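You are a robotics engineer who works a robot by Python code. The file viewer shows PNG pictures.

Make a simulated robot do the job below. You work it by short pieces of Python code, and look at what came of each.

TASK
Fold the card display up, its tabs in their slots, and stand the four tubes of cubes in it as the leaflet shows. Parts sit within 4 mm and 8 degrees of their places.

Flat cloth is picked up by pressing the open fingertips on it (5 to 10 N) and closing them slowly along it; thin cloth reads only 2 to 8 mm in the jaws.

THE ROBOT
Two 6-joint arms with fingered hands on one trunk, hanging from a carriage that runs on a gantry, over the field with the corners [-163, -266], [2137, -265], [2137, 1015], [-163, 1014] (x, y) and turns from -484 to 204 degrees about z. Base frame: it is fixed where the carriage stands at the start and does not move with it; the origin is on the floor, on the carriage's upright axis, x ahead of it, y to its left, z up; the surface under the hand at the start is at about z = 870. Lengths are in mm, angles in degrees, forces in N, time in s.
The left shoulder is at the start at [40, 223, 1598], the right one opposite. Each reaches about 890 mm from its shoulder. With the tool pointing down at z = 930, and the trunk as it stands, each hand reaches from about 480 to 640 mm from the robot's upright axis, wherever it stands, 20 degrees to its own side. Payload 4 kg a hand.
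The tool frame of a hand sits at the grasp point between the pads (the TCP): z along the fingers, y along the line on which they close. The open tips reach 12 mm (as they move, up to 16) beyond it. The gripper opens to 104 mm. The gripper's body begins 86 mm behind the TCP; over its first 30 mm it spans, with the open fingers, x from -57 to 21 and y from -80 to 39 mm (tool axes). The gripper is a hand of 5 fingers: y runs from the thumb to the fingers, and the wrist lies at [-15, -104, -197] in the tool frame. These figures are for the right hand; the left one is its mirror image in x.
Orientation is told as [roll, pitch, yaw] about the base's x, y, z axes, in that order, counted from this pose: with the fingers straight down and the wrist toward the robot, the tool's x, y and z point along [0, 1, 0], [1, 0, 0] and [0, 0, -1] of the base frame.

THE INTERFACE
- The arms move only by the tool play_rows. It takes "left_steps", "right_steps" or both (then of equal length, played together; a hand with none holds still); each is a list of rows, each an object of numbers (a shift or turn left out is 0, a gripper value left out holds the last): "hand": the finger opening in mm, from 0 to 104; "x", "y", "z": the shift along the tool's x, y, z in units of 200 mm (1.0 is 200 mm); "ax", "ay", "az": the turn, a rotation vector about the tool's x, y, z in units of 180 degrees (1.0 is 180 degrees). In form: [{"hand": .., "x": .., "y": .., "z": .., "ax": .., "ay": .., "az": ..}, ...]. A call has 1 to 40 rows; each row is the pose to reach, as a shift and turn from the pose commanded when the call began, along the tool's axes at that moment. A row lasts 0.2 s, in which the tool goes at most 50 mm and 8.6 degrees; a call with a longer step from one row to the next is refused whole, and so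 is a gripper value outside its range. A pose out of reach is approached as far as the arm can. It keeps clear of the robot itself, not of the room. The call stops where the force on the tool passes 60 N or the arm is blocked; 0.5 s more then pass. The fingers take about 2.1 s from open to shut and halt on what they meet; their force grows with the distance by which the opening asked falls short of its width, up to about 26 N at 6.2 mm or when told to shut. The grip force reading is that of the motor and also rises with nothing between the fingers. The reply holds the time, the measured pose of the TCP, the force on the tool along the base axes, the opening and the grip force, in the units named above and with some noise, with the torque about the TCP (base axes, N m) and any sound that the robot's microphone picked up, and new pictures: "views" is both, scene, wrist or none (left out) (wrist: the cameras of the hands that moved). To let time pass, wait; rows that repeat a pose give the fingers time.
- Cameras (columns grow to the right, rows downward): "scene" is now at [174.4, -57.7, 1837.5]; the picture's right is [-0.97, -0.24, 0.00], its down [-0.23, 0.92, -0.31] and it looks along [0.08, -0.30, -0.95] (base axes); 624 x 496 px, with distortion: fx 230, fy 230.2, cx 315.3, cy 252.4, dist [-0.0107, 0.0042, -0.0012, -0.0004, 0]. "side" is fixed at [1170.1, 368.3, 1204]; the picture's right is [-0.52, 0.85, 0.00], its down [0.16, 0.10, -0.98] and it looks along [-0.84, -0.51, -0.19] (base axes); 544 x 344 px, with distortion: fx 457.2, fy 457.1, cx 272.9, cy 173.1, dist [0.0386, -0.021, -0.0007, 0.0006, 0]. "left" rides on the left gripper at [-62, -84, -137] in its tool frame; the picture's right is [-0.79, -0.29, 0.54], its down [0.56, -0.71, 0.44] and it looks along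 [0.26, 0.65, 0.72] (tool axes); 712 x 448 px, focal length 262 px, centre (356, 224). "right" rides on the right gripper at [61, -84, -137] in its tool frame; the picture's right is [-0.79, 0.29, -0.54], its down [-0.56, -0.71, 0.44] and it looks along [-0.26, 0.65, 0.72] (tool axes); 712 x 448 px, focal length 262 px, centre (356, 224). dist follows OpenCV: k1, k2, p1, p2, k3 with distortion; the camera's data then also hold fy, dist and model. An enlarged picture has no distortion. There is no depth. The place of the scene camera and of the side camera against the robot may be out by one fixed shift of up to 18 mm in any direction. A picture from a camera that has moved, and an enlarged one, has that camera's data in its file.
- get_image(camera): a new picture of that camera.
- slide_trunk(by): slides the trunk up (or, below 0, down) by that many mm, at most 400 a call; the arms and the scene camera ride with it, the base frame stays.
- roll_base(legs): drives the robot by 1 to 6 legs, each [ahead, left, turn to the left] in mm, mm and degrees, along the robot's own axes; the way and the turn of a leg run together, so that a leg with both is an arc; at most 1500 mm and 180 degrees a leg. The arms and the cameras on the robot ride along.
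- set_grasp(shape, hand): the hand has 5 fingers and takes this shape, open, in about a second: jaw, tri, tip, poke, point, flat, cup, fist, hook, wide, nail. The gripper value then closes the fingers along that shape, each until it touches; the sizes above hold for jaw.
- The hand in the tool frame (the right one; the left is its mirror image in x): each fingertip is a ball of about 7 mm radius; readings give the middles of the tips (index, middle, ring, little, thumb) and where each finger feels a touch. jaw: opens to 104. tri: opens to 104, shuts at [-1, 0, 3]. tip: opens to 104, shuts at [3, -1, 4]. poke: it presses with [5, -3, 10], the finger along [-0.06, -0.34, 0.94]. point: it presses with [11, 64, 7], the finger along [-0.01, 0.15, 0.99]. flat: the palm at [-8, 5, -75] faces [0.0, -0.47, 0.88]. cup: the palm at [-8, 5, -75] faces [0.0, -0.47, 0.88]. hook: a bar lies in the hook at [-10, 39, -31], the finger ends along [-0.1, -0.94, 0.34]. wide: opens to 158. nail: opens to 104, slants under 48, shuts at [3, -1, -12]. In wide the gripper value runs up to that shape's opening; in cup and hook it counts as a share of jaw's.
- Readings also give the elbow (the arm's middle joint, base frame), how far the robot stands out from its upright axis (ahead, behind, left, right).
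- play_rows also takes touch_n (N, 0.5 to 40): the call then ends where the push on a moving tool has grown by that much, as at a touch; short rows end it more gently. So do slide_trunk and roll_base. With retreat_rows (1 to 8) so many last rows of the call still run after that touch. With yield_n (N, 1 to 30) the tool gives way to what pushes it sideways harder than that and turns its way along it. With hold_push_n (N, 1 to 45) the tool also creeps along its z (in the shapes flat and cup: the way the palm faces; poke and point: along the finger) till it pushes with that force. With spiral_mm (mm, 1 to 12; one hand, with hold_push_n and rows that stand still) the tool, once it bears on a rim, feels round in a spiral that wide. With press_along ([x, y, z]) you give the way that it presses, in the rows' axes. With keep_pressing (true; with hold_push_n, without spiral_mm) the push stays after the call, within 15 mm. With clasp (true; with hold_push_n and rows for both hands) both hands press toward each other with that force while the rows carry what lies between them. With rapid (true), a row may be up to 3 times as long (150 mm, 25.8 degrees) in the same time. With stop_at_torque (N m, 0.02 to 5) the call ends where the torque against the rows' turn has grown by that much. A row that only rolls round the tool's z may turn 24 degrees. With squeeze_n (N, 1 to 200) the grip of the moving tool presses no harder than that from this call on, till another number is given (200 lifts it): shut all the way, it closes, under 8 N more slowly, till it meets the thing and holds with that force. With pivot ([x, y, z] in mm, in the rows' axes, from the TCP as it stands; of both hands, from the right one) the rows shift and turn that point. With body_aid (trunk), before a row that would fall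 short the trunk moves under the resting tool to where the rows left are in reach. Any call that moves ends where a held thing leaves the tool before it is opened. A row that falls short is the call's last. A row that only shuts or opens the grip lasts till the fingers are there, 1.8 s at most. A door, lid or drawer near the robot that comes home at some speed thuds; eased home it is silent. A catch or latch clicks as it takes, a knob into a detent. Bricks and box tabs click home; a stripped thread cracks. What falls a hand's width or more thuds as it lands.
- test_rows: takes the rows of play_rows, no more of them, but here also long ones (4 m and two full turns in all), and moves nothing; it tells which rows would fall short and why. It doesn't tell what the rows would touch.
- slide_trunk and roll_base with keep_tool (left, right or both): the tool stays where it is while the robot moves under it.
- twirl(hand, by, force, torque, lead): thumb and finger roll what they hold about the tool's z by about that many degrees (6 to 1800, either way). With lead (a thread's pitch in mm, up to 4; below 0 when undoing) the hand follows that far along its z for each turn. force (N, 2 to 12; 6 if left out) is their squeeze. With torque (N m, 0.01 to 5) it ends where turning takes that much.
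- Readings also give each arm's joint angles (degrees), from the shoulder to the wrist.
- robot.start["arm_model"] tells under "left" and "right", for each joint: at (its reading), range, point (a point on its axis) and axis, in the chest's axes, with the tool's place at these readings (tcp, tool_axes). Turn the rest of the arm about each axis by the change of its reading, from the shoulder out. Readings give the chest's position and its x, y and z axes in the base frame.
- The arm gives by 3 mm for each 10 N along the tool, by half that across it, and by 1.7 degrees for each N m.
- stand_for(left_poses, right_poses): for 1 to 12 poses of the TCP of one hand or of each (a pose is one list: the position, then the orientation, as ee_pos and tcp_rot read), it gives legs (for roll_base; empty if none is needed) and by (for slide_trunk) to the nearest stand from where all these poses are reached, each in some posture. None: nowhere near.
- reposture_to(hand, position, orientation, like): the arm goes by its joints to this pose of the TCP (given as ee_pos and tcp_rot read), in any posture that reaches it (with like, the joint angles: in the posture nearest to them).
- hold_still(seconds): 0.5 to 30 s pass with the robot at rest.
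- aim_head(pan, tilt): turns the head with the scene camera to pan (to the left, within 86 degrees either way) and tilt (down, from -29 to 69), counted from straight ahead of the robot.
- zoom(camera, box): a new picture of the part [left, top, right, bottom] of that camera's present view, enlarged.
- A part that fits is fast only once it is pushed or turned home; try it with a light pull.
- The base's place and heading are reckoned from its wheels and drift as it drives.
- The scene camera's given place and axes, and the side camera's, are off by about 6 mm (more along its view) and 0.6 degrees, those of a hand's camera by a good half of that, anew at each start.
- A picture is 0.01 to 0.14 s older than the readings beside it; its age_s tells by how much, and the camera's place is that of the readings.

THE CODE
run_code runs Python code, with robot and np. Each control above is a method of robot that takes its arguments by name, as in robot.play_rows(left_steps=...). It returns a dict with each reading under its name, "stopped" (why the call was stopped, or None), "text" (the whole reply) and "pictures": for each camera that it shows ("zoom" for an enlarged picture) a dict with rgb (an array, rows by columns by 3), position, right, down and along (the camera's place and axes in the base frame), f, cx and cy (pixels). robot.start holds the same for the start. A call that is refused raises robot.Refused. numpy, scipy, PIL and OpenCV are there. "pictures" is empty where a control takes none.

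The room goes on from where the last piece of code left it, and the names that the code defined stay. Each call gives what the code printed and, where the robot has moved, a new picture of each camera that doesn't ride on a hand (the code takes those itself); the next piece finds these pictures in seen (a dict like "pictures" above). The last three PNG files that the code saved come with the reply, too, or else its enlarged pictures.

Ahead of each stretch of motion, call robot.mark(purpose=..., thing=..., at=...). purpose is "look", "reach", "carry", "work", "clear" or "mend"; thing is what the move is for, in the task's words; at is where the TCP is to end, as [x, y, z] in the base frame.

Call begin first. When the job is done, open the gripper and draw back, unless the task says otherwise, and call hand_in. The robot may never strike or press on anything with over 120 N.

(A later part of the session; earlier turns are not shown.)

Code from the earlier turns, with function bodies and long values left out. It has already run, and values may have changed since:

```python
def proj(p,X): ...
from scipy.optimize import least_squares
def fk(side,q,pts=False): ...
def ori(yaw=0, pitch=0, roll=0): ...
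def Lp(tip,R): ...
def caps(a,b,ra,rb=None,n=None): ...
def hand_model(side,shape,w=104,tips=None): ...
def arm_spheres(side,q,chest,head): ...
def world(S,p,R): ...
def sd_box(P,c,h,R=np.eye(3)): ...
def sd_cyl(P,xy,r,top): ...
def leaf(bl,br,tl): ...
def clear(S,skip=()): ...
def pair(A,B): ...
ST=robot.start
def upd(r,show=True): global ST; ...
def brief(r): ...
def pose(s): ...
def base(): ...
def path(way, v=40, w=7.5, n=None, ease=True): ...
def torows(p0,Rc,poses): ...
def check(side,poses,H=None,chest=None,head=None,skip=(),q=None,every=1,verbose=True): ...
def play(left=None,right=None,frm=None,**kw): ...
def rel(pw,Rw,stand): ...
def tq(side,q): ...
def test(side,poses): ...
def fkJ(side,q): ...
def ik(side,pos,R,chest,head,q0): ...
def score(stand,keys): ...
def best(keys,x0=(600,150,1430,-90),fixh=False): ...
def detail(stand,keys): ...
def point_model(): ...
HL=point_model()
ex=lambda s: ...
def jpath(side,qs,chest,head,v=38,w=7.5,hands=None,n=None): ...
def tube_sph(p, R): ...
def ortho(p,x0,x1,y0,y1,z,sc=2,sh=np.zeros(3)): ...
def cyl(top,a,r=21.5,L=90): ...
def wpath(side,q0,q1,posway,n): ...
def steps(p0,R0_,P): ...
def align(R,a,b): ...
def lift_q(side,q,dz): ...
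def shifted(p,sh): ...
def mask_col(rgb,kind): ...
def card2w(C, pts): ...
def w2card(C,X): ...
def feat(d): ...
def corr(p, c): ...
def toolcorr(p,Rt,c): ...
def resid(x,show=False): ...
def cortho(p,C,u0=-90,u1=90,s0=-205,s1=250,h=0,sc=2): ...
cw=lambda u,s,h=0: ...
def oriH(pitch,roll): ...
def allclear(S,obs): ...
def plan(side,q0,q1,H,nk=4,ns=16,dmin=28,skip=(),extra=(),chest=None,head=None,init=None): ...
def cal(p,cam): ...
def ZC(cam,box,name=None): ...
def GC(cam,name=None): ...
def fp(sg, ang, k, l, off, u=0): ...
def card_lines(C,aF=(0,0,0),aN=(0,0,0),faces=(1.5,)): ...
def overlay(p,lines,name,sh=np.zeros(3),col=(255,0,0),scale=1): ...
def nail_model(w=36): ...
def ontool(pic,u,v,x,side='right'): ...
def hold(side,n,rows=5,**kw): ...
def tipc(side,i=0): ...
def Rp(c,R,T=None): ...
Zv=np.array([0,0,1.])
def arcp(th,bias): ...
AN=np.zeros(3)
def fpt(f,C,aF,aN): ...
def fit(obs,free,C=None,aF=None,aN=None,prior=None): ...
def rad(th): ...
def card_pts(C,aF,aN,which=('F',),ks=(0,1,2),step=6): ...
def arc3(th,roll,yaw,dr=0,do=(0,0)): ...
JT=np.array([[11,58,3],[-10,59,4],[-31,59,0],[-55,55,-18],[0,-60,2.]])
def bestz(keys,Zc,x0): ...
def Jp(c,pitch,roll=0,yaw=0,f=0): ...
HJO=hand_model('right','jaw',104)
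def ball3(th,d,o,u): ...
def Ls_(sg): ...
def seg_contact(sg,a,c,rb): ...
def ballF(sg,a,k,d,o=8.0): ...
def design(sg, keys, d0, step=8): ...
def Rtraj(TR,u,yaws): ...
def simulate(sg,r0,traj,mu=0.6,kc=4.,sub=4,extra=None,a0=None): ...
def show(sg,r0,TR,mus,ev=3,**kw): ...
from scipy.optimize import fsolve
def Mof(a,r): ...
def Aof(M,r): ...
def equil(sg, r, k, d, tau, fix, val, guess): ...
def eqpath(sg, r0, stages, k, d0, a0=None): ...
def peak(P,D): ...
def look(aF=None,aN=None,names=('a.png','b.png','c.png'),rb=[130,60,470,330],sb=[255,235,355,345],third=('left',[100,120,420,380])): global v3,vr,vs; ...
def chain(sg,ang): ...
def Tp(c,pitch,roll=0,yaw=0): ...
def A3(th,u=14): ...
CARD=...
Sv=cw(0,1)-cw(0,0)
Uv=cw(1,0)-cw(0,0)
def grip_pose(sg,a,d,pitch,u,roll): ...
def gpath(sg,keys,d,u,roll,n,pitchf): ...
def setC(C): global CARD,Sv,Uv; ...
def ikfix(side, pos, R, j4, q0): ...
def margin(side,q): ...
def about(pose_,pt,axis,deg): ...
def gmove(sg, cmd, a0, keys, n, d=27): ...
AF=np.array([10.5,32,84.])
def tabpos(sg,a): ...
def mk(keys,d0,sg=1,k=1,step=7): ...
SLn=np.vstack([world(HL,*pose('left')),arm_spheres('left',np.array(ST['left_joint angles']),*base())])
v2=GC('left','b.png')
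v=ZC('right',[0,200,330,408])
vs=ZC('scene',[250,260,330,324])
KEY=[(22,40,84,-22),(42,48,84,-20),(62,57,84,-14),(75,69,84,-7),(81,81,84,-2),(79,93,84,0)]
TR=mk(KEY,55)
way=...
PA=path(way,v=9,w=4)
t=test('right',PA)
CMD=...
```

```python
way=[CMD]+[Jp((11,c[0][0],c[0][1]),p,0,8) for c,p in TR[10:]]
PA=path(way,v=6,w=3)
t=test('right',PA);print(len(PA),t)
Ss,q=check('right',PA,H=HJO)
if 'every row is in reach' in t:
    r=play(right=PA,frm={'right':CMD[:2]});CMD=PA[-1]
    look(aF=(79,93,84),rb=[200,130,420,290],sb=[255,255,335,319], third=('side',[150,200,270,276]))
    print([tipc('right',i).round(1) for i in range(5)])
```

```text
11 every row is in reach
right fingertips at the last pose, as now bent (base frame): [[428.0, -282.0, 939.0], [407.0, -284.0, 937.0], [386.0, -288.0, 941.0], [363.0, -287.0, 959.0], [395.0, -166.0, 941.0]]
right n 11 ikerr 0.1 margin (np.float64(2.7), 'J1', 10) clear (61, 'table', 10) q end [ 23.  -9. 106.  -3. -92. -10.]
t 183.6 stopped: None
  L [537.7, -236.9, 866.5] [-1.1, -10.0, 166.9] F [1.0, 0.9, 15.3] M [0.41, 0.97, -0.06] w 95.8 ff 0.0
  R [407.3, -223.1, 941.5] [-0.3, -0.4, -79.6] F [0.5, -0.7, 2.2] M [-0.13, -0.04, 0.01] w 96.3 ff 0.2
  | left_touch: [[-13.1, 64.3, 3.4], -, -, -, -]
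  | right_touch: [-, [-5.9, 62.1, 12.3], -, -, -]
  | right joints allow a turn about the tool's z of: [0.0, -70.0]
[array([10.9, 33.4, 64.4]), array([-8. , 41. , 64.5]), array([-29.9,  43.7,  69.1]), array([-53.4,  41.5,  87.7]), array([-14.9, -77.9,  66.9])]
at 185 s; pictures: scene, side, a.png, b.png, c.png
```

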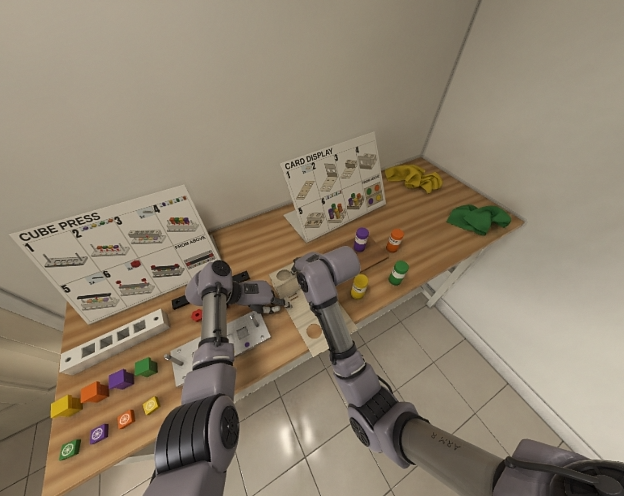

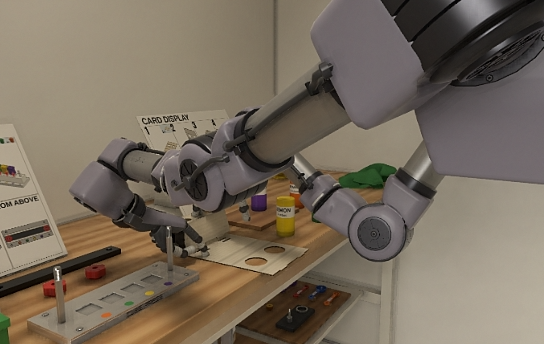

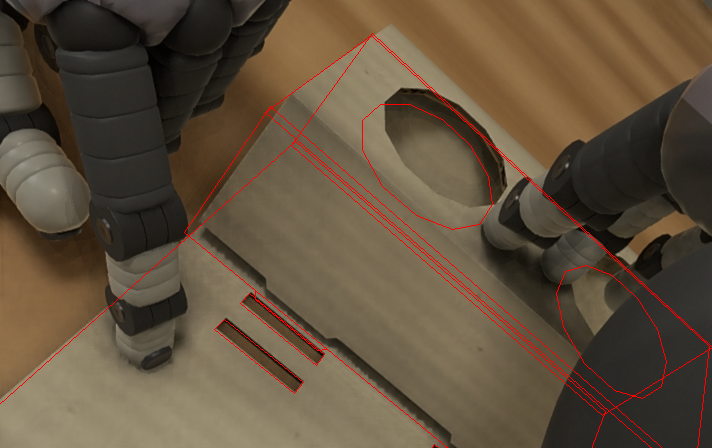

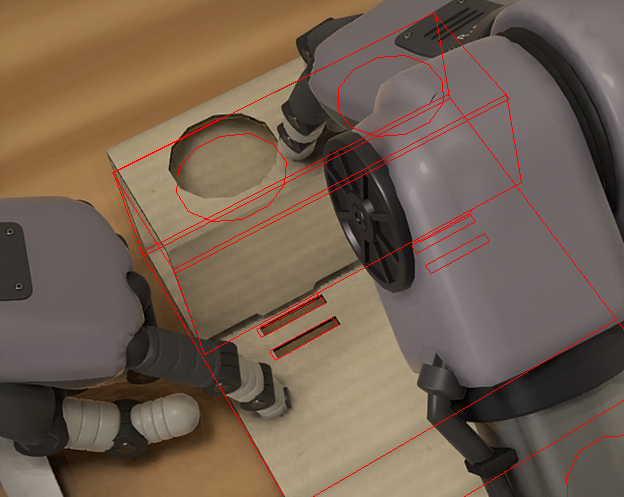

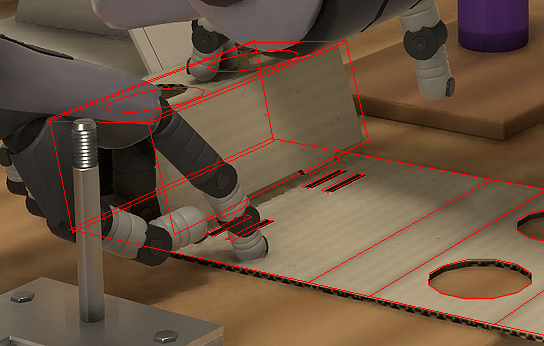

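```python
vr=ZC('right',[240,130,380,280],'a.png'); vs=ZC('scene',[262,262,322,310],'b.png'); v3=ZC('side',[175,200,245,260],'c.png')
print(vr['rgb'].shape,vs['rgb'].shape,v3['rgb'].shape, w2card(CARD,vr['position']))
```

```text
(448, 712, 3) (497, 624, 3) (346, 544, 3) [  42.4 -111.5  205.5]
at 188 s; pictures: a.png, b.png, c.png
```

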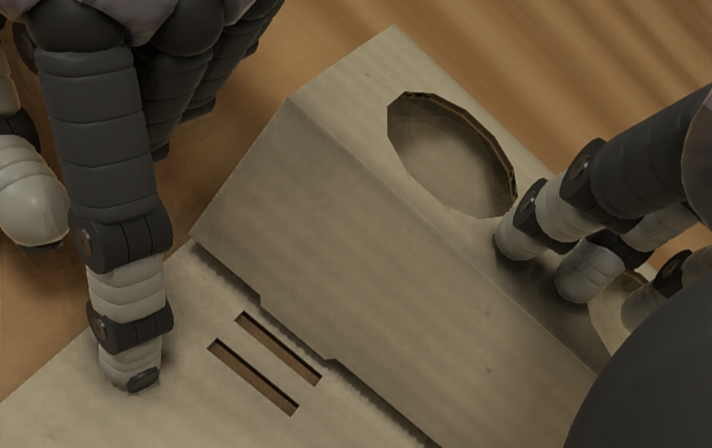

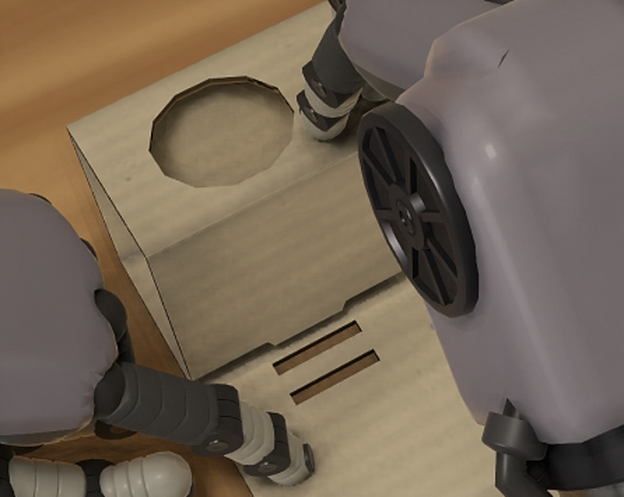

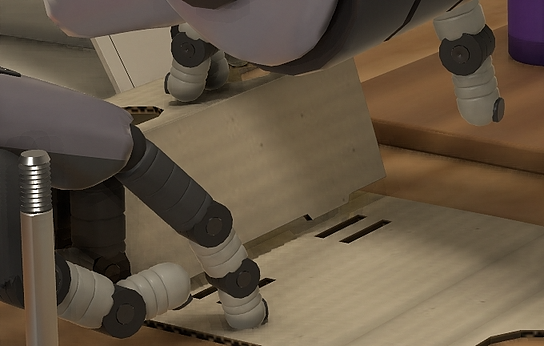

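```python
def fit2(obs,sg=1,a0=None,C=None,freeyaw=True):
    pics=[]
    for o in obs:
        if not any(o[0] is p for p in pics): pics.append(o[0])
    C=np.array(CARD if C is None else C,float);a0=np.array((AF if sg>0 else AN) if a0 is None else a0,float)
    def f(x):
        Cc=C+np.r_[0,0,x[3]];r=[]
        for o in obs:
            i=[o[0] is p for p in pics].index(True);pic=o[0]
            X=fpt(o[1],Cc,x[:3] if sg>0 else AF,x[:3] if sg<0 else AN);k=np.linalg.norm(X-pic['position'])/pic['f']
            r+=list((proj(pic,X)[0]-o[2:4])*k+x[4+2*i:6+2*i])
        return np.r_[r,(x[:3]-a0)*.003,x[3]*.3,x[4:]*.01]
    s=least_squares(f,np.r_[a0,0,np.zeros(2*len(pics))])
    print('a',s.x[:3].round(1),'dyaw',s.x[3].round(2),'shift',s.x[4:].round(1),'tab',tabpos(sg,s.x[:3]).round(1),'res',s.fun[:2*len(obs)].round(1));return s.x[:3]
obs=[(vr,('F',2,53.5,78,-1.5),189,233),(vr,('F',2,56.5,50,-1.5),260,305),(vr,('F',2,56.5,26,-1.5),325,361),(vr,('F',1,0,78,-1.5),392,25),(vr,('F',2,0,78,-1.5),289,99),
(vr,('B',53,8.3),244,311),(vr,('B',53,3.7),235,320),(vr,('B',23,3.7),314,387),(vr,('B',23,8.3),323,378),(vr,('B',53,-8.3),207,347),(vr,('B',23,-8.3),291,416),
(vs,('F',1,0,78,-1.5),66,126),(vs,('F',2,0,78,-1.5),147,259),(vs,('F',2,53.5,78,-1.5),190,380),(vs,('F',2,56.5,50,-1.5),275,346),(vs,('F',2,56.5,26,-1.5),345,309),
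(vs,('B',53,8.3),273,364),(vs,('B',23,8.3),357,320),(vs,('B',53,-3.7),290,394),(vs,('B',23,-3.7),375,349),
(v3,('F',2,53.5,-78,-1.5),386,177),(v3,('F',2,0,-78,-1.5),354,58),(v3,('F',2,56.5,-26,-1.5),312,219),(v3,('F',2,56.5,-50,-1.5),348,203),(v3,('B',-23,3.7),326,238),(v3,('B',-53,3.7),369,217),(v3,('B',-23,-8.3),350,242),(v3,('B',-53,-8.3),392,222)]
a=fit2(obs,1,(75,98,84))
LL=card_lines(CARD,a,AN);overlay(vr,LL,'a.png');overlay(vs,LL,'b.png');overlay(v3,LL,'c.png')
```

```text
a [ 65.2 105.9  81.6] dyaw -0.61 shift [-0.2  0.   1.4 -0.5  1.7  0. ] tab [12.6  4.1] res [ 0.2  0.1  0.7 -0.1  0.3 -0.8  1.1 -0.5 -0.3 -0.2 -0.3 -0.1 -0.6  0.3 -0.1  0.3 -0.2 -0.3 -0.4  0.7 -0.3  0.6  0.  -0.4  0.4  0.6  1.   0.4  0.2
 -0.2 -0.8  0.3 -0.2 -0.1 -0.3 -0.2  0.  -0.2 -0.3 -0.3  0.4  0.5 -0.7 -2.4  0.4  1.1  0.3  0.6 -0.7  0.1 -0.1 -0.2 -0.3  0.5  0.6 -0.3]
at 188 s; pictures: a.png, b.png, c.png
```

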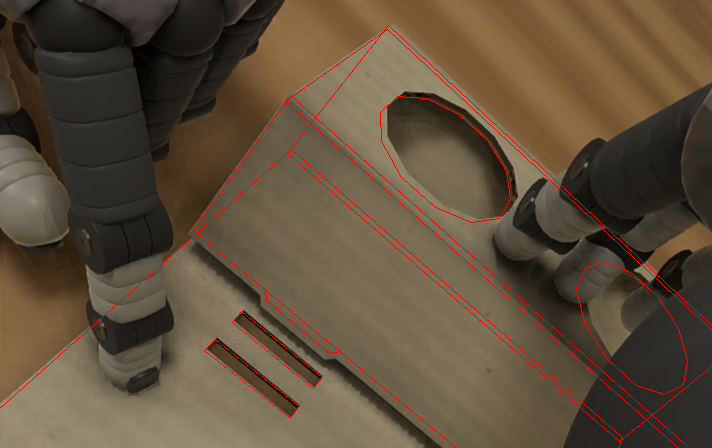

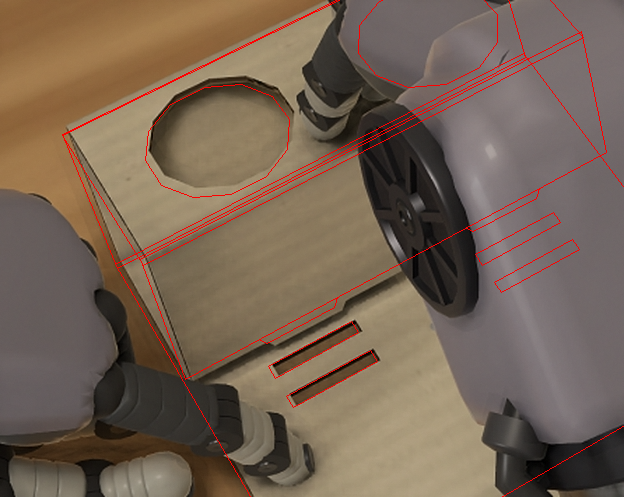

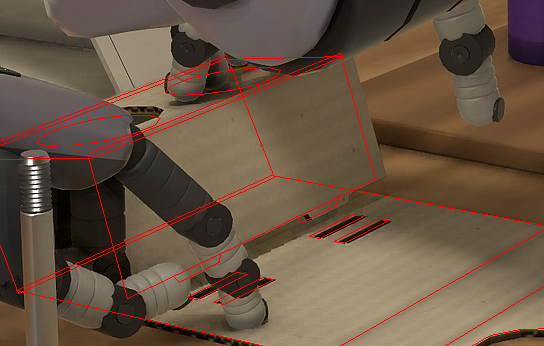

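```python
AF=a.copy()
def solve_tab(sg,a,tab):
    x=fsolve(lambda x:tabpos(sg,[x[0],x[1],a[2]])-np.array(tab),a[:2]);return np.r_[x,a[2]]
def dfing(sg,a0,a1,d): return ballF(sg,a1,1,d-8.5*np.radians(a1[:2].sum()-a0[:2].sum()))-ballF(sg,a0,1,d)
a1=solve_tab(1,AF,(6.3,1.5));a2=solve_tab(1,AF,(6,-3));print(a1,a2,dfing(1,AF,a1,54),dfing(1,a1,a2,54),dfing(1,a2,np.array([90,90,90.]),54))
def shift(cmd,ds,dh,du=0): return (cmd[0]+Sv*ds+Zv*dh+Uv*du,)+tuple(cmd[1:])
dd=dfing(1,AF,a1,54)
PA=[shift(CMD,*(dd*f)) for f in (.3,.7,1)]
t=test('right',PA);print(t)
if 'every row is in reach' in t:
    r=play(right=PA,frm={'right':CMD[:2]});CMD=PA[-1]
    vr=ZC('right',[240,130,380,280],'a.png'); vs=ZC('scene',[262,262,322,310],'b.png'); v3=ZC('side',[175,200,245,260],'c.png')
    print([tipc('right',i).round(1) for i in range(5)])
```

```text
[76.3 99.4 81.6] [80.8 99.1 81.6] [-10.6  -0.8] [-4.3 -3.1] [-8.8  0.6]
every row is in reach
right fingertips at the last pose, as now bent (base frame): [[428.0, -271.0, 937.0], [407.0, -276.0, 936.0], [386.0, -280.0, 940.0], [363.0, -279.0, 958.0], [395.0, -158.0, 939.0]]
t 191.5 stopped: None
  L [537.7, -236.9, 866.5] [-1.1, -10.0, 166.9] F [1.3, 1.3, 15.7] M [0.45, 0.93, -0.07] w 95.8 ff 0.1
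  R [407.5, -214.2, 939.1] [-0.2, -0.3, -79.5] F [-0.6, -0.9, 2.1] M [-0.14, 0.01, -0.04] w 95.8 ff 0.0
  | left_touch: [[-13.1, 63.9, 3.3], -, -, -, -]
  | right_touch: [-, [-6.7, 62.7, 11.3], -, -, -]
  | right joints allow a turn about the tool's z of: [0.0, -70.0]
[array([12.9, 27.7, 62.8]), array([-7.3, 32.1, 61.9]), array([-29.2,  34.8,  66.5]), array([-52.7,  32.8,  85.1]), array([-14.4, -86.8,  64.6])]
at 193 s; pictures: scene, side, a.png, b.png, c.png
```

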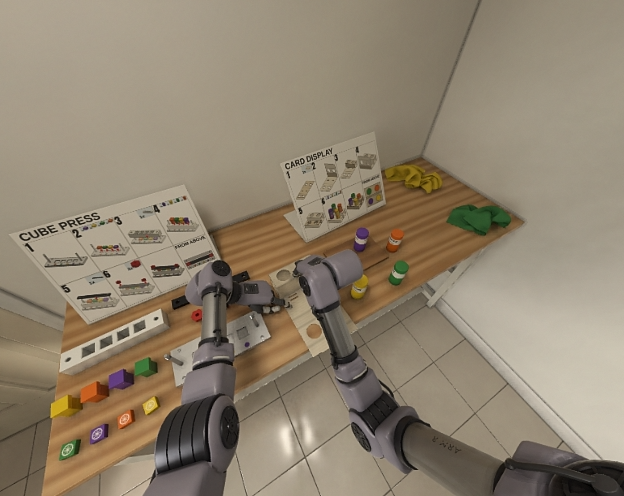

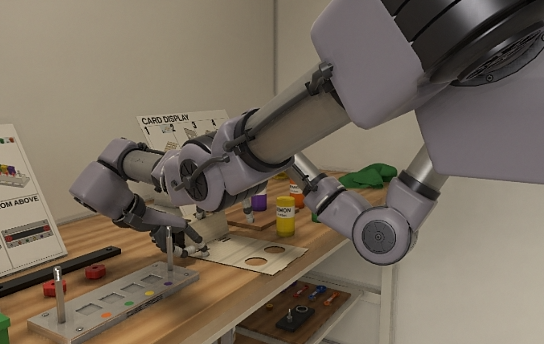

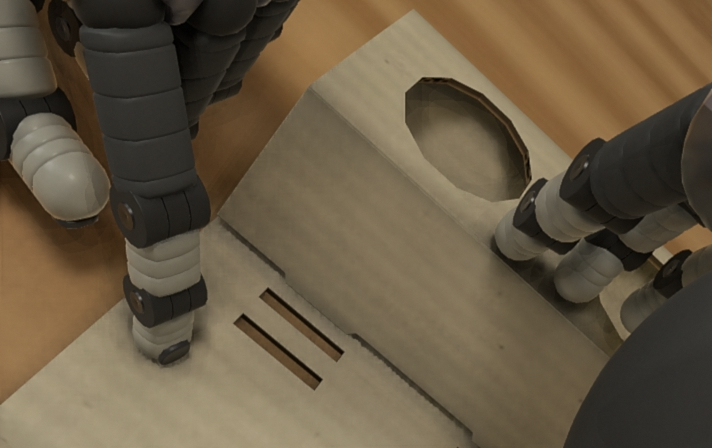

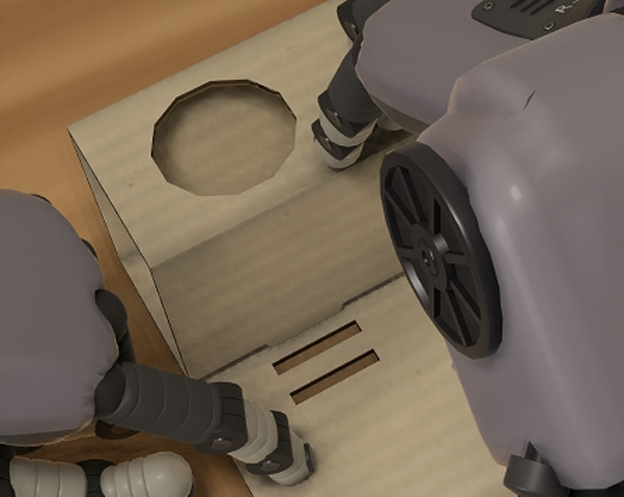

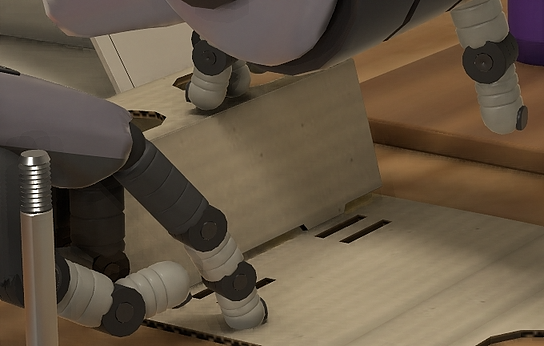

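```python
r=upd(robot.hold_still(seconds=1.0))
obs=[(vr,('F',2,53.5,78,-1.5),218,215),(vr,('F',2,56.5,50,-1.5),285,279),(vr,('F',2,56.5,26,-1.5),349,334),(vr,('F',1,0,78,-1.5),413,10),(vr,('F',2,0,78,-1.5),310,88),
(vr,('B',53,8.3),268,288),(vr,('B',53,3.7),259,298),(vr,('B',23,3.7),337,361),(vr,('B',23,8.3),345,352),(vr,('B',53,-8.3),233,323),(vr,('B',23,-8.3),315,390),
(vs,('F',1,0,78,-1.5),68,127),(vs,('F',2,0,78,-1.5),151,266),(vs,('F',2,53.5,78,-1.5),189,381),(vs,('F',2,56.5,50,-1.5),272,346),(vs,('F',2,56.5,26,-1.5),342,309),
(vs,('B',53,8.3),273,364),(vs,('B',23,8.3),357,320),(vs,('B',53,-3.7),290,394),(vs,('B',23,-3.7),375,349),
(v3,('F',2,53.5,-78,-1.5),381,188),(v3,('F',2,0,-78,-1.5),354,58),(v3,('F',2,56.5,-26,-1.5),308,230),(v3,('B',-23,3.7),326,238),(v3,('B',-53,3.7),369,217),(v3,('B',-23,-8.3),350,242),(v3,('B',-53,-8.3),392,222)]
a=fit2(obs,1,(66,108,82))
T=[tipc('right',i) for i in range(5)]
for t_ in T[:4]: print(t_.round(1),[np.round(x,1) for x in seg_contact(1,a,t_[1:],7)[:3]])
print(ST['right_fingertips'])
```

```text
t 196.0 stopped: None
  L [537.1, -236.3, 865.2] [-1.1, -10.0, 166.9] F [0.2, 0.8, 16.4] M [0.4, 0.92, -0.07] w 95.8 ff 0.1
  R [407.0, -214.4, 939.2] [-0.2, -0.2, -79.5] F [-0.4, -0.1, 1.4] M [-0.11, -0.05, 0.02] w 95.3 ff 0.1
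  | left_mean force: [0.57, 0.69, 15.65]
  | left_touch: [[-13.3, 64.3, 3.8], -, -, -, -]
  | right_mean force: [0.04, -0.79, 1.14]
  | right_touch: [-, [-6.5, 62.3, 11.3], -, -, -]
a [ 65.5 108.4  82.5] dyaw -0.57 shift [ 0.4 -0.2  1.6 -0.4  1.8  0. ] tab [15.4  0.3] res [ 0.2 -0.5  0.7  0.8 -0.3 -0.4  0.2 -0.3 -0.2 -0.4 -0.1 -0.1 -0.2 -0.2 -0.1  0.5 -0.1  0.1 -0.   0.2 -0.2  0.3 -0.4 -0.3  0.   0.6  0.8  0.   0.4
 -0.3 -0.7  0.2  0.   0.1 -0.2 -0.1  0.2 -0.1 -0.1 -0.1  0.4 -0.7 -0.   0.6 -0.2  0.1 -0.7  0.1 -0.1 -0.3 -0.2  0.5  0.7 -0.3]
[12.4 27.9 62.8] [np.float64(0.9), np.int64(1), np.float64(62.0)]
[-7.8 32.2 61.9] [np.float64(1.4), np.int64(1), np.float64(59.3)]
[-29.8  35.   66.5] [np.float64(-3.4), np.int64(1), np.float64(57.0)]
[-53.2  33.   85.1] [np.float64(-21.7), np.int64(1), np.float64(61.0)]
[[11.3, 58.1, 3.6], [-9.3, 59.6, 4.5], [-31.4, 59.3, 0.0], [-54.4, 54.1, -18.5], [0.2, -59.1, 1.2]]
at 196 s; pictures: scene, side
```

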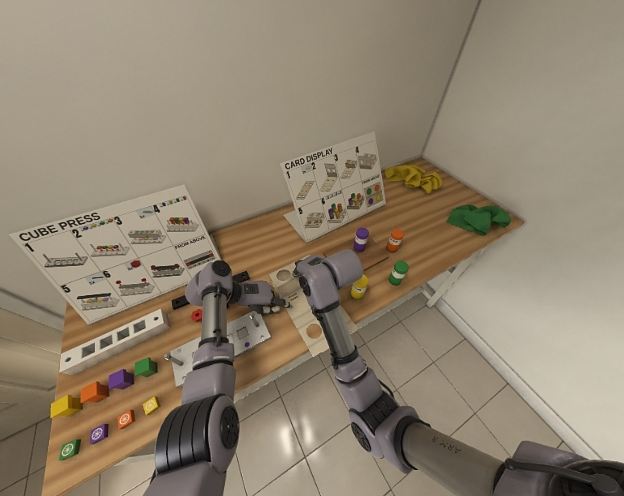

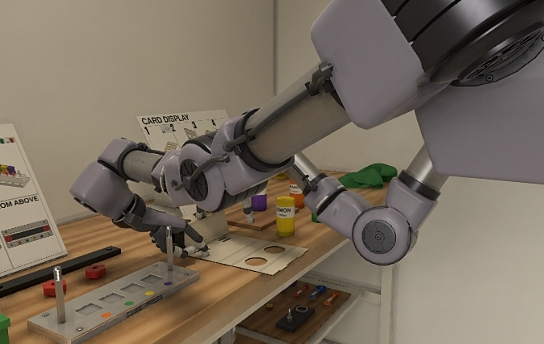

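```python
AF=a.copy(); setC(np.r_[CARD[:2],2.0])
def Mp(a,d,pitch,roll,yaw,u,o=8.5):
    c=ballF(1,np.array(a,float),1,d,o);return Jp((u,c[0],c[1]),pitch,roll,yaw,f=1)
print('cmd middle',w2card(CARD,CMD[0]+CMD[1]@JT[1]).round(1))
back=[((54,110,82),58,-8,2,8,-8),((44,101,82),56,-16,6,8,-8),((38,84,82),53,-20,12,6,-9),((34,66,82),47,-22,18,4,-11),((31,54,82),36,-22,22,2,-12)]
fwd=[((40,64,82),34,-22,25,0,-13),((52,76,82),37,-22,26,0,-13),((62,85,82),42,-18,26,0,-13),((70,92,82),46,-10,26,0,-13)]
for k in back+fwd: print(k,ballF(1,np.array(k[0],float),1,k[1],8.5).round(1),tabpos(1,k[0]).round(1))
PB=path([CMD]+[Mp(*k) for k in back],v=10,w=4);PF=path([PB[-1]]+[Mp(*k) for k in fwd],v=9,w=4)
print(len(PB),len(PF),test('right',PB+PF))
Ss,q=check('right',PB+PF,H=HJO);print([round(pair(S,SLn)) for S in Ss])
fin=[Mp((80,99,82),47,0,26,0,-13),Mp((90,90,90),47,0,26,0,-13)]
print(test('right',PB+PF+path([PF[-1]]+fin,v=10,w=4)))
check('right',fin,H=HJO,q=q);
```

```text
cmd middle [-9.3 32.2 64.4]
((54, 110, 82), 58, -8, 2, 8, -8) [46.5 67.2] [17.3  8.5]
((44, 101, 82), 56, -16, 6, 8, -8) [66.2 75.8] [17.8 30.9]
((38, 84, 82), 53, -20, 12, 6, -9) [90.1 81.8] [26.5 62. ]
((34, 66, 82), 47, -22, 18, 4, -11) [113.4  77. ] [46.  88.3]
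((31, 54, 82), 36, -22, 22, 2, -12) [126.3  61.9] [ 65.1 101.3]
((40, 64, 82), 34, -22, 25, 0, -13) [109.8  68.9] [38.5 88.1]
((52, 76, 82), 37, -22, 26, 0, -13) [85.4 76.2] [14.4 62.4]
((62, 85, 82), 42, -18, 26, 0, -13) [62.8 77.1] [ 4.4 38.2]
((70, 92, 82), 46, -10, 26, 0, -13) [45.3 72.5] [ 2.7 18.6]
14 12 every row is in reach
right fingertips at the last pose, as now bent (base frame): [[422.0, -287.0, 956.0], [404.0, -287.0, 945.0], [383.0, -287.0, 940.0], [354.0, -284.0, 947.0], [407.0, -172.0, 973.0]]
right n 26 ikerr 0.2 margin (np.float64(2.8), 'J1', 0) clear (54, 'table', 13) q end [  28.    4.  103.   26. -100.   20.]
[65, 64, 64, 65, 66, 68, 72, 76, 81, 87, 93, 100, 96, 93, 94, 96, 94, 90, 86, 82, 79, 77, 75, 73, 72, 72]
every row is in reach
right fingertips at the last pose, as now bent (base frame): [[421.0, -261.0, 945.0], [403.0, -262.0, 935.0], [382.0, -263.0, 929.0], [353.0, -259.0, 935.0], [406.0, -144.0, 942.0]]
right n 2 ikerr 0.1 margin (np.float64(16.5), 'J1', 1) clear (52, 'table', 0) q end [ 16.   5. 113.  26. -89.  17.]
at 199 s; pictures: scene, side
```

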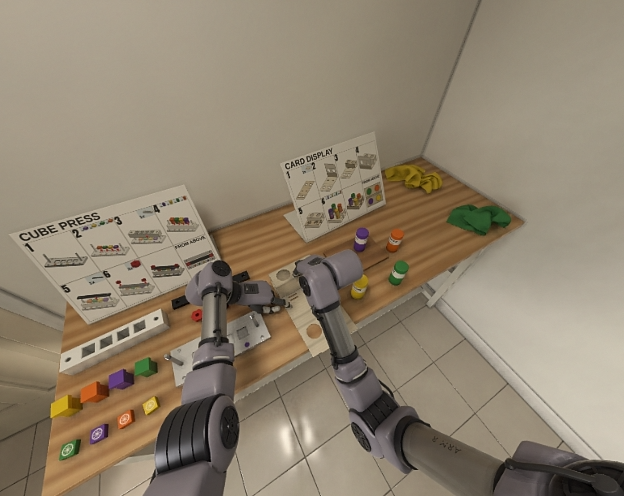

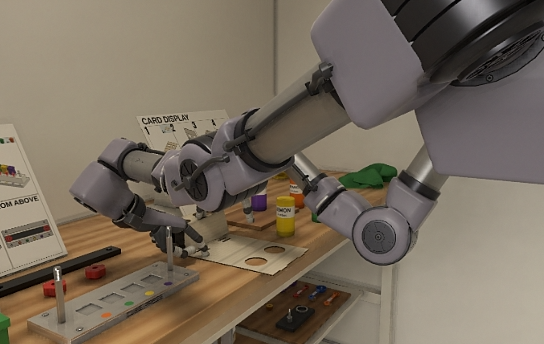

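```python
CMD=shift(CMD,0,-2)
PB=path([CMD]+[Mp(*k) for k in back],v=10,w=4)
t=test('right',PB)
if 'every row is in reach' in t:
    robot.mark(purpose='mend',thing='tall flap of the card display',at=[float(x) for x in PB[-1][0]])
    r=play(right=PB,frm={'right':CMD[:2]});CMD=PB[-1]
    look(aF=(33,56,82),sb=[250,230,370,326], third=('side',[110,170,290,280]))
    print([tipc('right',i).round(1) for i in range(5)])
```

```text
t 204.1 stopped: None
  L [537.0, -236.4, 865.7] [-1.1, -10.1, 166.9] F [-0.5, 1.3, 15.9] M [0.41, 0.97, -0.04] w 0.4 ff 0.1
  R [412.5, -316.8, 964.7] [22.4, 21.9, -86.0] F [-0.8, 0.7, 0.4] M [0.01, 0.02, -0.04] w 95.7 ff 0.0
  | left_touch: [[-12.4, 62.8, 4.3], -, -, -, -]
  | right joints allow a turn about the tool's z of: [70.0, -50.0]
[array([  8.5, 128.3,  70.9]), array([-10.3, 127.1,  62.3]), array([-32.5, 126. ,  58.5]), array([-60.8, 125.3,  68.2]), array([ -6.5,  19.3, 112.8])]
at 205 s; pictures: scene, side, a.png, b.png, c.png
```

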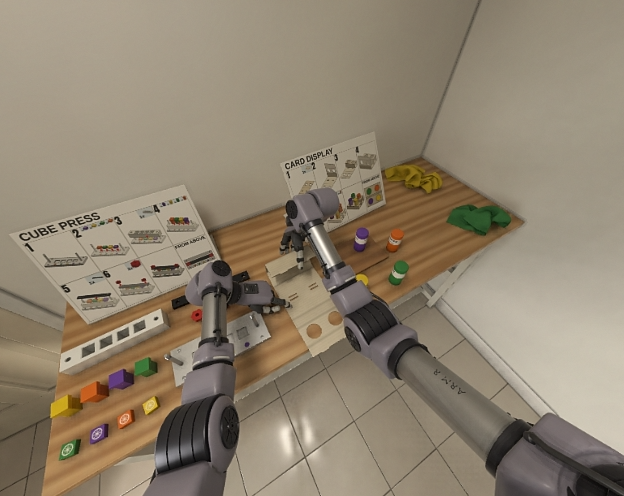

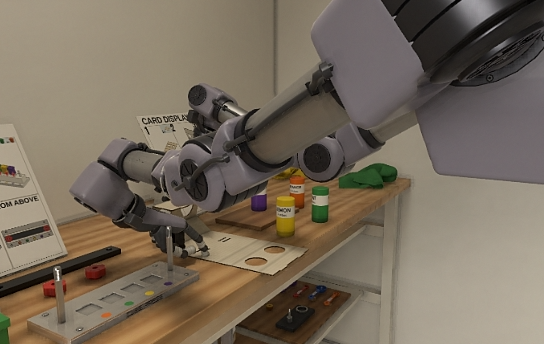

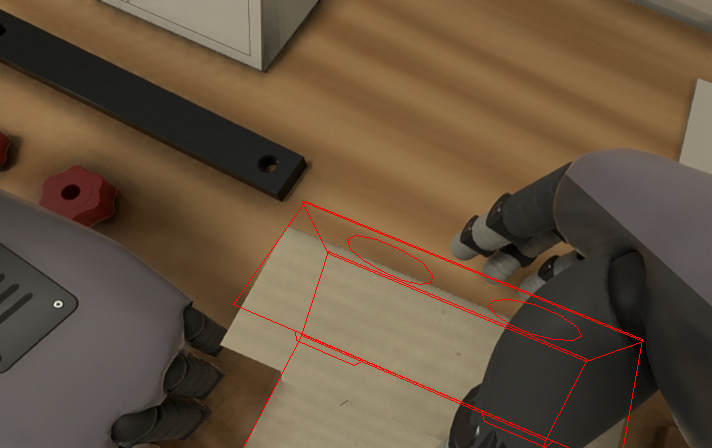

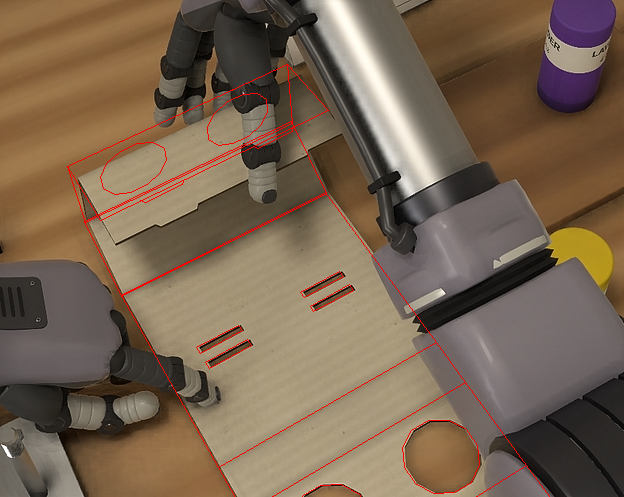

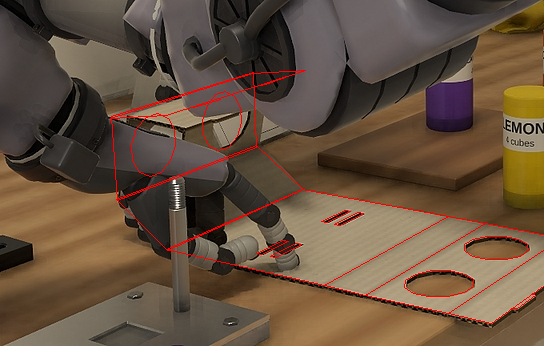

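```python
obs=[(vr,('F',2,53.5,78,-1.5),221,347),(vr,('F',2,0,78,-1.5),288,228),(vs,('F',2,0,78,-1.5),79,178),(vs,('F',2,53.5,78,-1.5),115,243),(vs,('F',1,0,78,-1.5),84,220),(vs,('F',2,53.5,-78,-1.5),342,134),
(vs,('B',53,8.3),198,347),(vs,('B',23,8.3),240,326),(vs,('B',53,-3.7),207,362),(vs,('B',23,-3.7),250,340),(vs,('B',-53,8.3),342,272)]
C1,a,_=fit(obs,[3,4,5],aF=(33,70,82))
LL=card_lines(CARD,a,AN);overlay(vr,LL,'a.png');overlay(vs,LL,'b.png');overlay(v3,LL,'c.png')
```

```text
C [415.13, -242.16, 2.0] F [34.7 67.4 79.4] N [0. 0. 0.] res [-0.9 -0.9 -0.6 -0.6 -1.9  1.3 -0.9  1.5 -0.1 -0.5 -0.3 -0.2 -0.7  0.4 -0.8 -0.4 -0.8  0.3 -1.5 -0.1 -1.4 -0.4]
at 205 s; pictures: a.png, b.png, c.png
```

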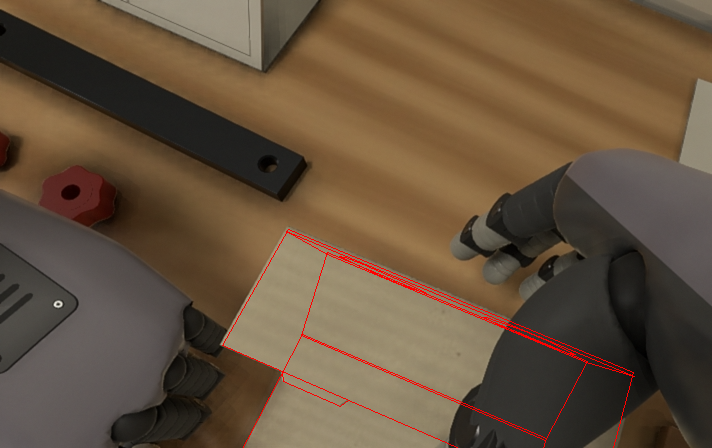

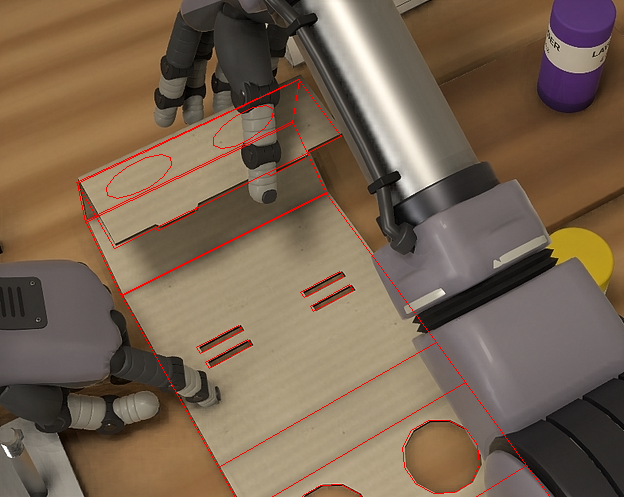

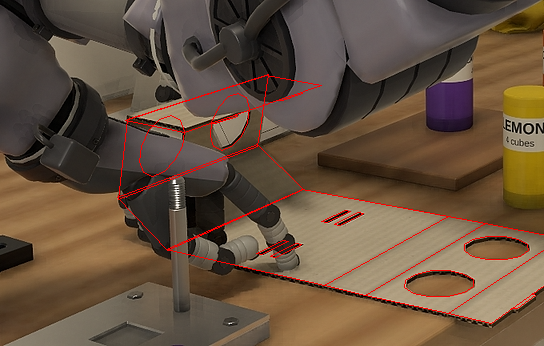

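```python
AF=a.copy()
fwd=[((38,69,80),32,-22,25,0,-14),((51,81,80),36,-22,26,0,-14),((62,88,80),42,-18,26,0,-14),((70,94,80),46,-10,26,0,-14),((75,98,80),47,-4,26,0,-14)]
for k in fwd: print(k,ballF(1,np.array(k[0],float),1,k[1],8.5).round(1),tabpos(1,k[0]).round(1))
PF=path([CMD]+[Mp(*k) for k in fwd],v=8,w=3.5)
t=test('right',PF)
if 'every row is in reach' in t:
    robot.mark(purpose='work',thing='tall flap of the card display',at=[float(x) for x in PF[-1][0]])
    r=play(right=PF,frm={'right':CMD[:2]});CMD=PF[-1]
    vr=ZC('right',[240,130,400,280],'a.png'); vs=ZC('scene',[262,262,322,310],'b.png'); v3=ZC('side',[175,200,245,260],'c.png')
    print([tipc('right',i).round(1) for i in range(5)])
```

```text
((38, 69, 80), 32, -22, 25, 0, -14) [109.7  65.4] [36.7 84.8]
((51, 81, 80), 36, -22, 26, 0, -14) [84.4 73.7] [12.8 57.4]
((62, 88, 80), 42, -18, 26, 0, -14) [61.3 75.4] [ 3.4 34.8]
((70, 94, 80), 46, -10, 26, 0, -14) [44.5 71. ] [ 2.  16.5]
((75, 98, 80), 47, -4, 26, 0, -14) [36.2 65.8] [3.8 5.2]
t 211.3 stopped: None
  L [536.8, -236.4, 865.3] [-1.1, -10.0, 167.0] F [0.6, 1.3, 15.5] M [0.45, 0.95, -0.02] w 95.9 ff 0.0
  R [407.6, -218.8, 952.0] [25.9, 3.5, -88.0] F [-0.3, -0.1, 0.8] M [-0.06, -0.01, 0.03] w 95.3 ff 0.1
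  | left_touch: [[-13.6, 64.1, 3.6], -, -, -, -]
  | right_touch: [-, [-14.1, 60.7, 12.1], [-32.3, 53.9, 2.3], -, -]
  | right joints allow a turn about the tool's z of: [70.0, -100.0]
[array([ 5. , 34.5, 77.1]), array([-13.9,  34.1,  67.8]), array([-35. ,  34.7,  61.7]), array([-64.,  31.,  68.]), array([ -6. , -82.7,  81.6])]
at 213 s; pictures: scene, side, a.png, b.png, c.png
```

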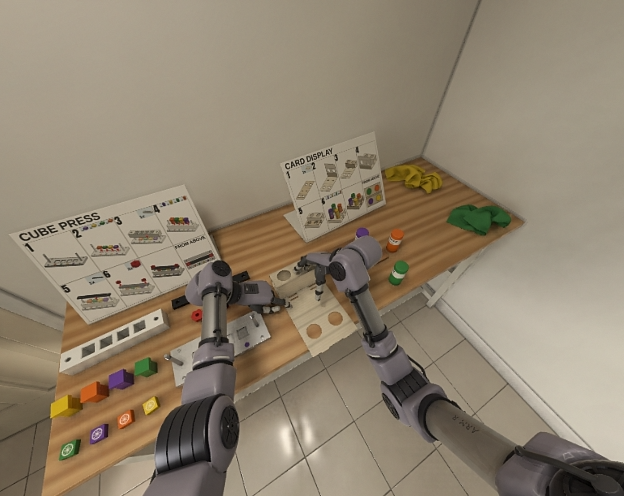

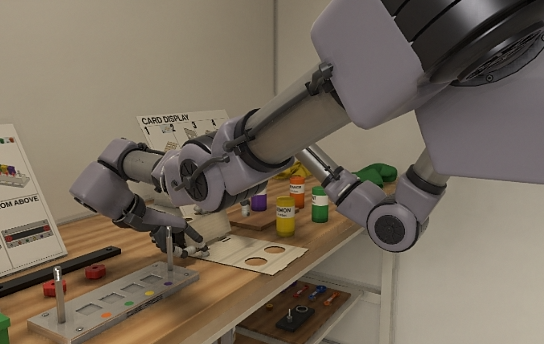

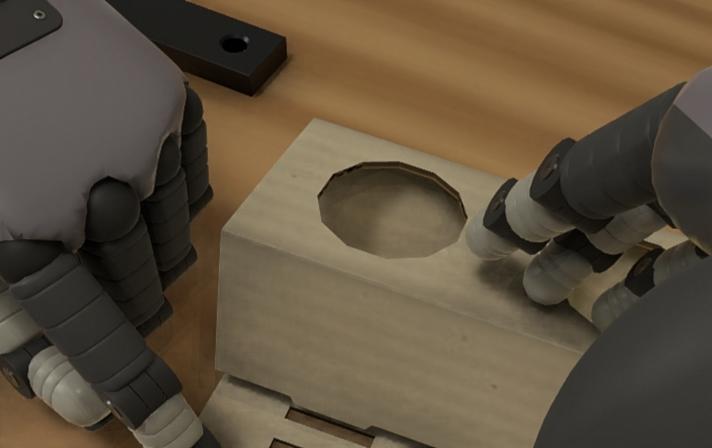

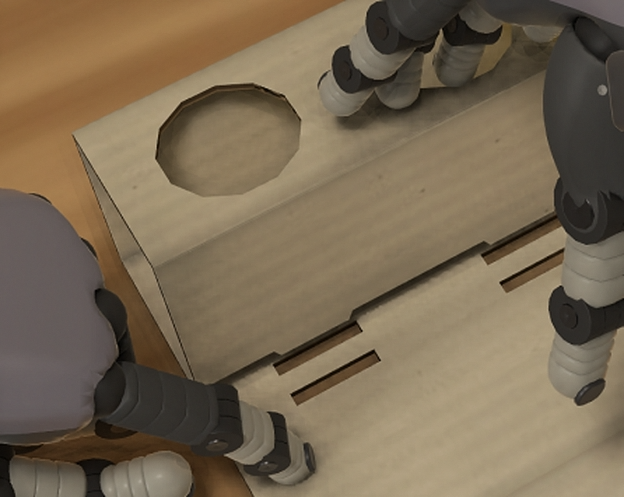

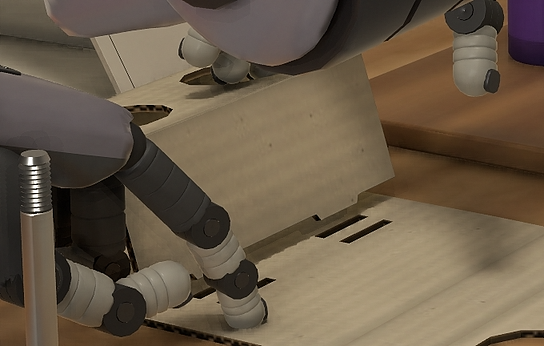

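```python
SB=lambda vs,v3:[(vs,('B',53,8.3),273,365),(vs,('B',23,8.3),357,321),(vs,('B',53,-3.7),290,395),(vs,('B',23,-3.7),376,350),(vs,('B',-23,8.3),481,256),(vs,('B',-23,-3.7),499,283),(v3,('B',-23,3.7),326,238),(v3,('B',-53,3.7),369,217),(v3,('B',-23,-8.3),350,242),(v3,('B',-53,-8.3),392,222)]
obs=[(vr,('F',2,53.5,78,-1.5),215,369),(vr,('F',2,56.5,50,-1.5),291,402),(vr,('F',2,56.5,26,-1.5),369,431),(vr,('F',1,0,78,-1.5),315,118),(vr,('F',2,0,78,-1.5),221,233),
(vr,('B',53,3.7),286,419),(vr,('B',23,8.3),376,435),(vr,('B',53,-3.7),275,438),
(vs,('F',1,0,78,-1.5),73,135),(vs,('F',2,0,78,-1.5),156,269),(vs,('F',2,53.5,78,-1.5),194,384),(vs,('F',2,56.5,50,-1.5),279,357),(vs,('F',2,56.5,26,-1.5),351,320),(vs,('F',2,56.5,-26,-1.5),489,246),
(v3,('F',2,53.5,-78,-1.5),394,176),(v3,('F',2,0,-78,-1.5),360,55),(v3,('F',2,56.5,-26,-1.5),320,220),(v3,('F',2,56.5,-50,-1.5),357,203)]+SB(vs,v3)
a=fit2(obs,1,(73,98,80))
for tab in [(6,0),(6,-3)]:
    a1=solve_tab(1,a,tab);print(a1,dfing(1,a,a1,47))
print(dfing(1,a,np.array([90,90,90.]),47))
```

```text
a [ 69.8 101.6  81.6] dyaw -0.34 shift [ 0.2  2.6  1.5 -0.1  1.5  0.1] tab [8.8 5.3] res [ 0.6 -0.1  1.8  0.6 -1.  -0.8 -0.  -0.1  0.1  0.  -0.8 -0.2 -0.3  0.7 -0.5 -0.  -0.4 -0.9 -0.6  0.4  1.4  2.   0.6 -0.8 -0.8 -0.3  0.3 -0.4  0.4
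  0.5  0.4 -1.8  0.2  0.3 -0.2  0.2 -0.   0.1 -0.1  0.   0.1 -0.1 -0.5 -0.  -0.  -0.1  0.1  0.1 -0.9  0.3 -0.1 -0.1 -0.4  0.7  0.6 -0.1]
[78.1 99.1 81.6] [-8.1 -2.4]
[80.8 99.1 81.6] [-10.7  -4.2]
[-19.5  -3.5]
at 213 s; pictures: none, as the robot has not moved
```

```python
AF=a.copy();a1=solve_tab(1,a,(6.6,0.3));dd=dfing(1,a,a1,47);print(a1,dd)
PA=[shift(CMD,*(dd*f)) for f in (.3,.7,1)]
t=test('right',PA)
if 'every row is in reach' in t:
    r=play(right=PA,frm={'right':CMD[:2]});CMD=PA[-1]
    vr=ZC('right',[240,150,400,300],'a.png'); vs=ZC('scene',[262,262,322,310],'b.png'); v3=ZC('side',[175,200,245,260],'c.png')
    print([tipc('right',i).round(1) for i in range(5)])
```

```text
[77.  99.7 81.6] [-7.1 -2.3]
t 216.0 stopped: None
  L [536.7, -236.5, 865.3] [-1.1, -10.0, 167.0] F [0.5, 1.1, 15.8] M [0.42, 0.93, -0.07] w 95.9 ff 0.0
  R [408.6, -213.1, 949.4] [25.8, 3.5, -88.0] F [-0.7, -0.3, 0.8] M [-0.12, -0.01, 0.0] w 95.8 ff 0.0
  | left_touch: [[-12.7, 64.0, 3.8], -, -, -, -]
  | right_touch: [-, [-14.3, 62.8, 11.6], [-32.2, 55.2, 3.0], -, -]
  | right joints allow a turn about the tool's z of: [70.0, -100.0]
[array([ 6.2, 28.8, 74.5]), array([-12.6,  29.3,  64.8]), array([-33.8,  29.1,  59.1]), array([-62.9,  25.4,  65.5]), array([ -4.8, -88.3,  79. ])]
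at 217 s; pictures: scene, side, a.png, b.png, c.png
```

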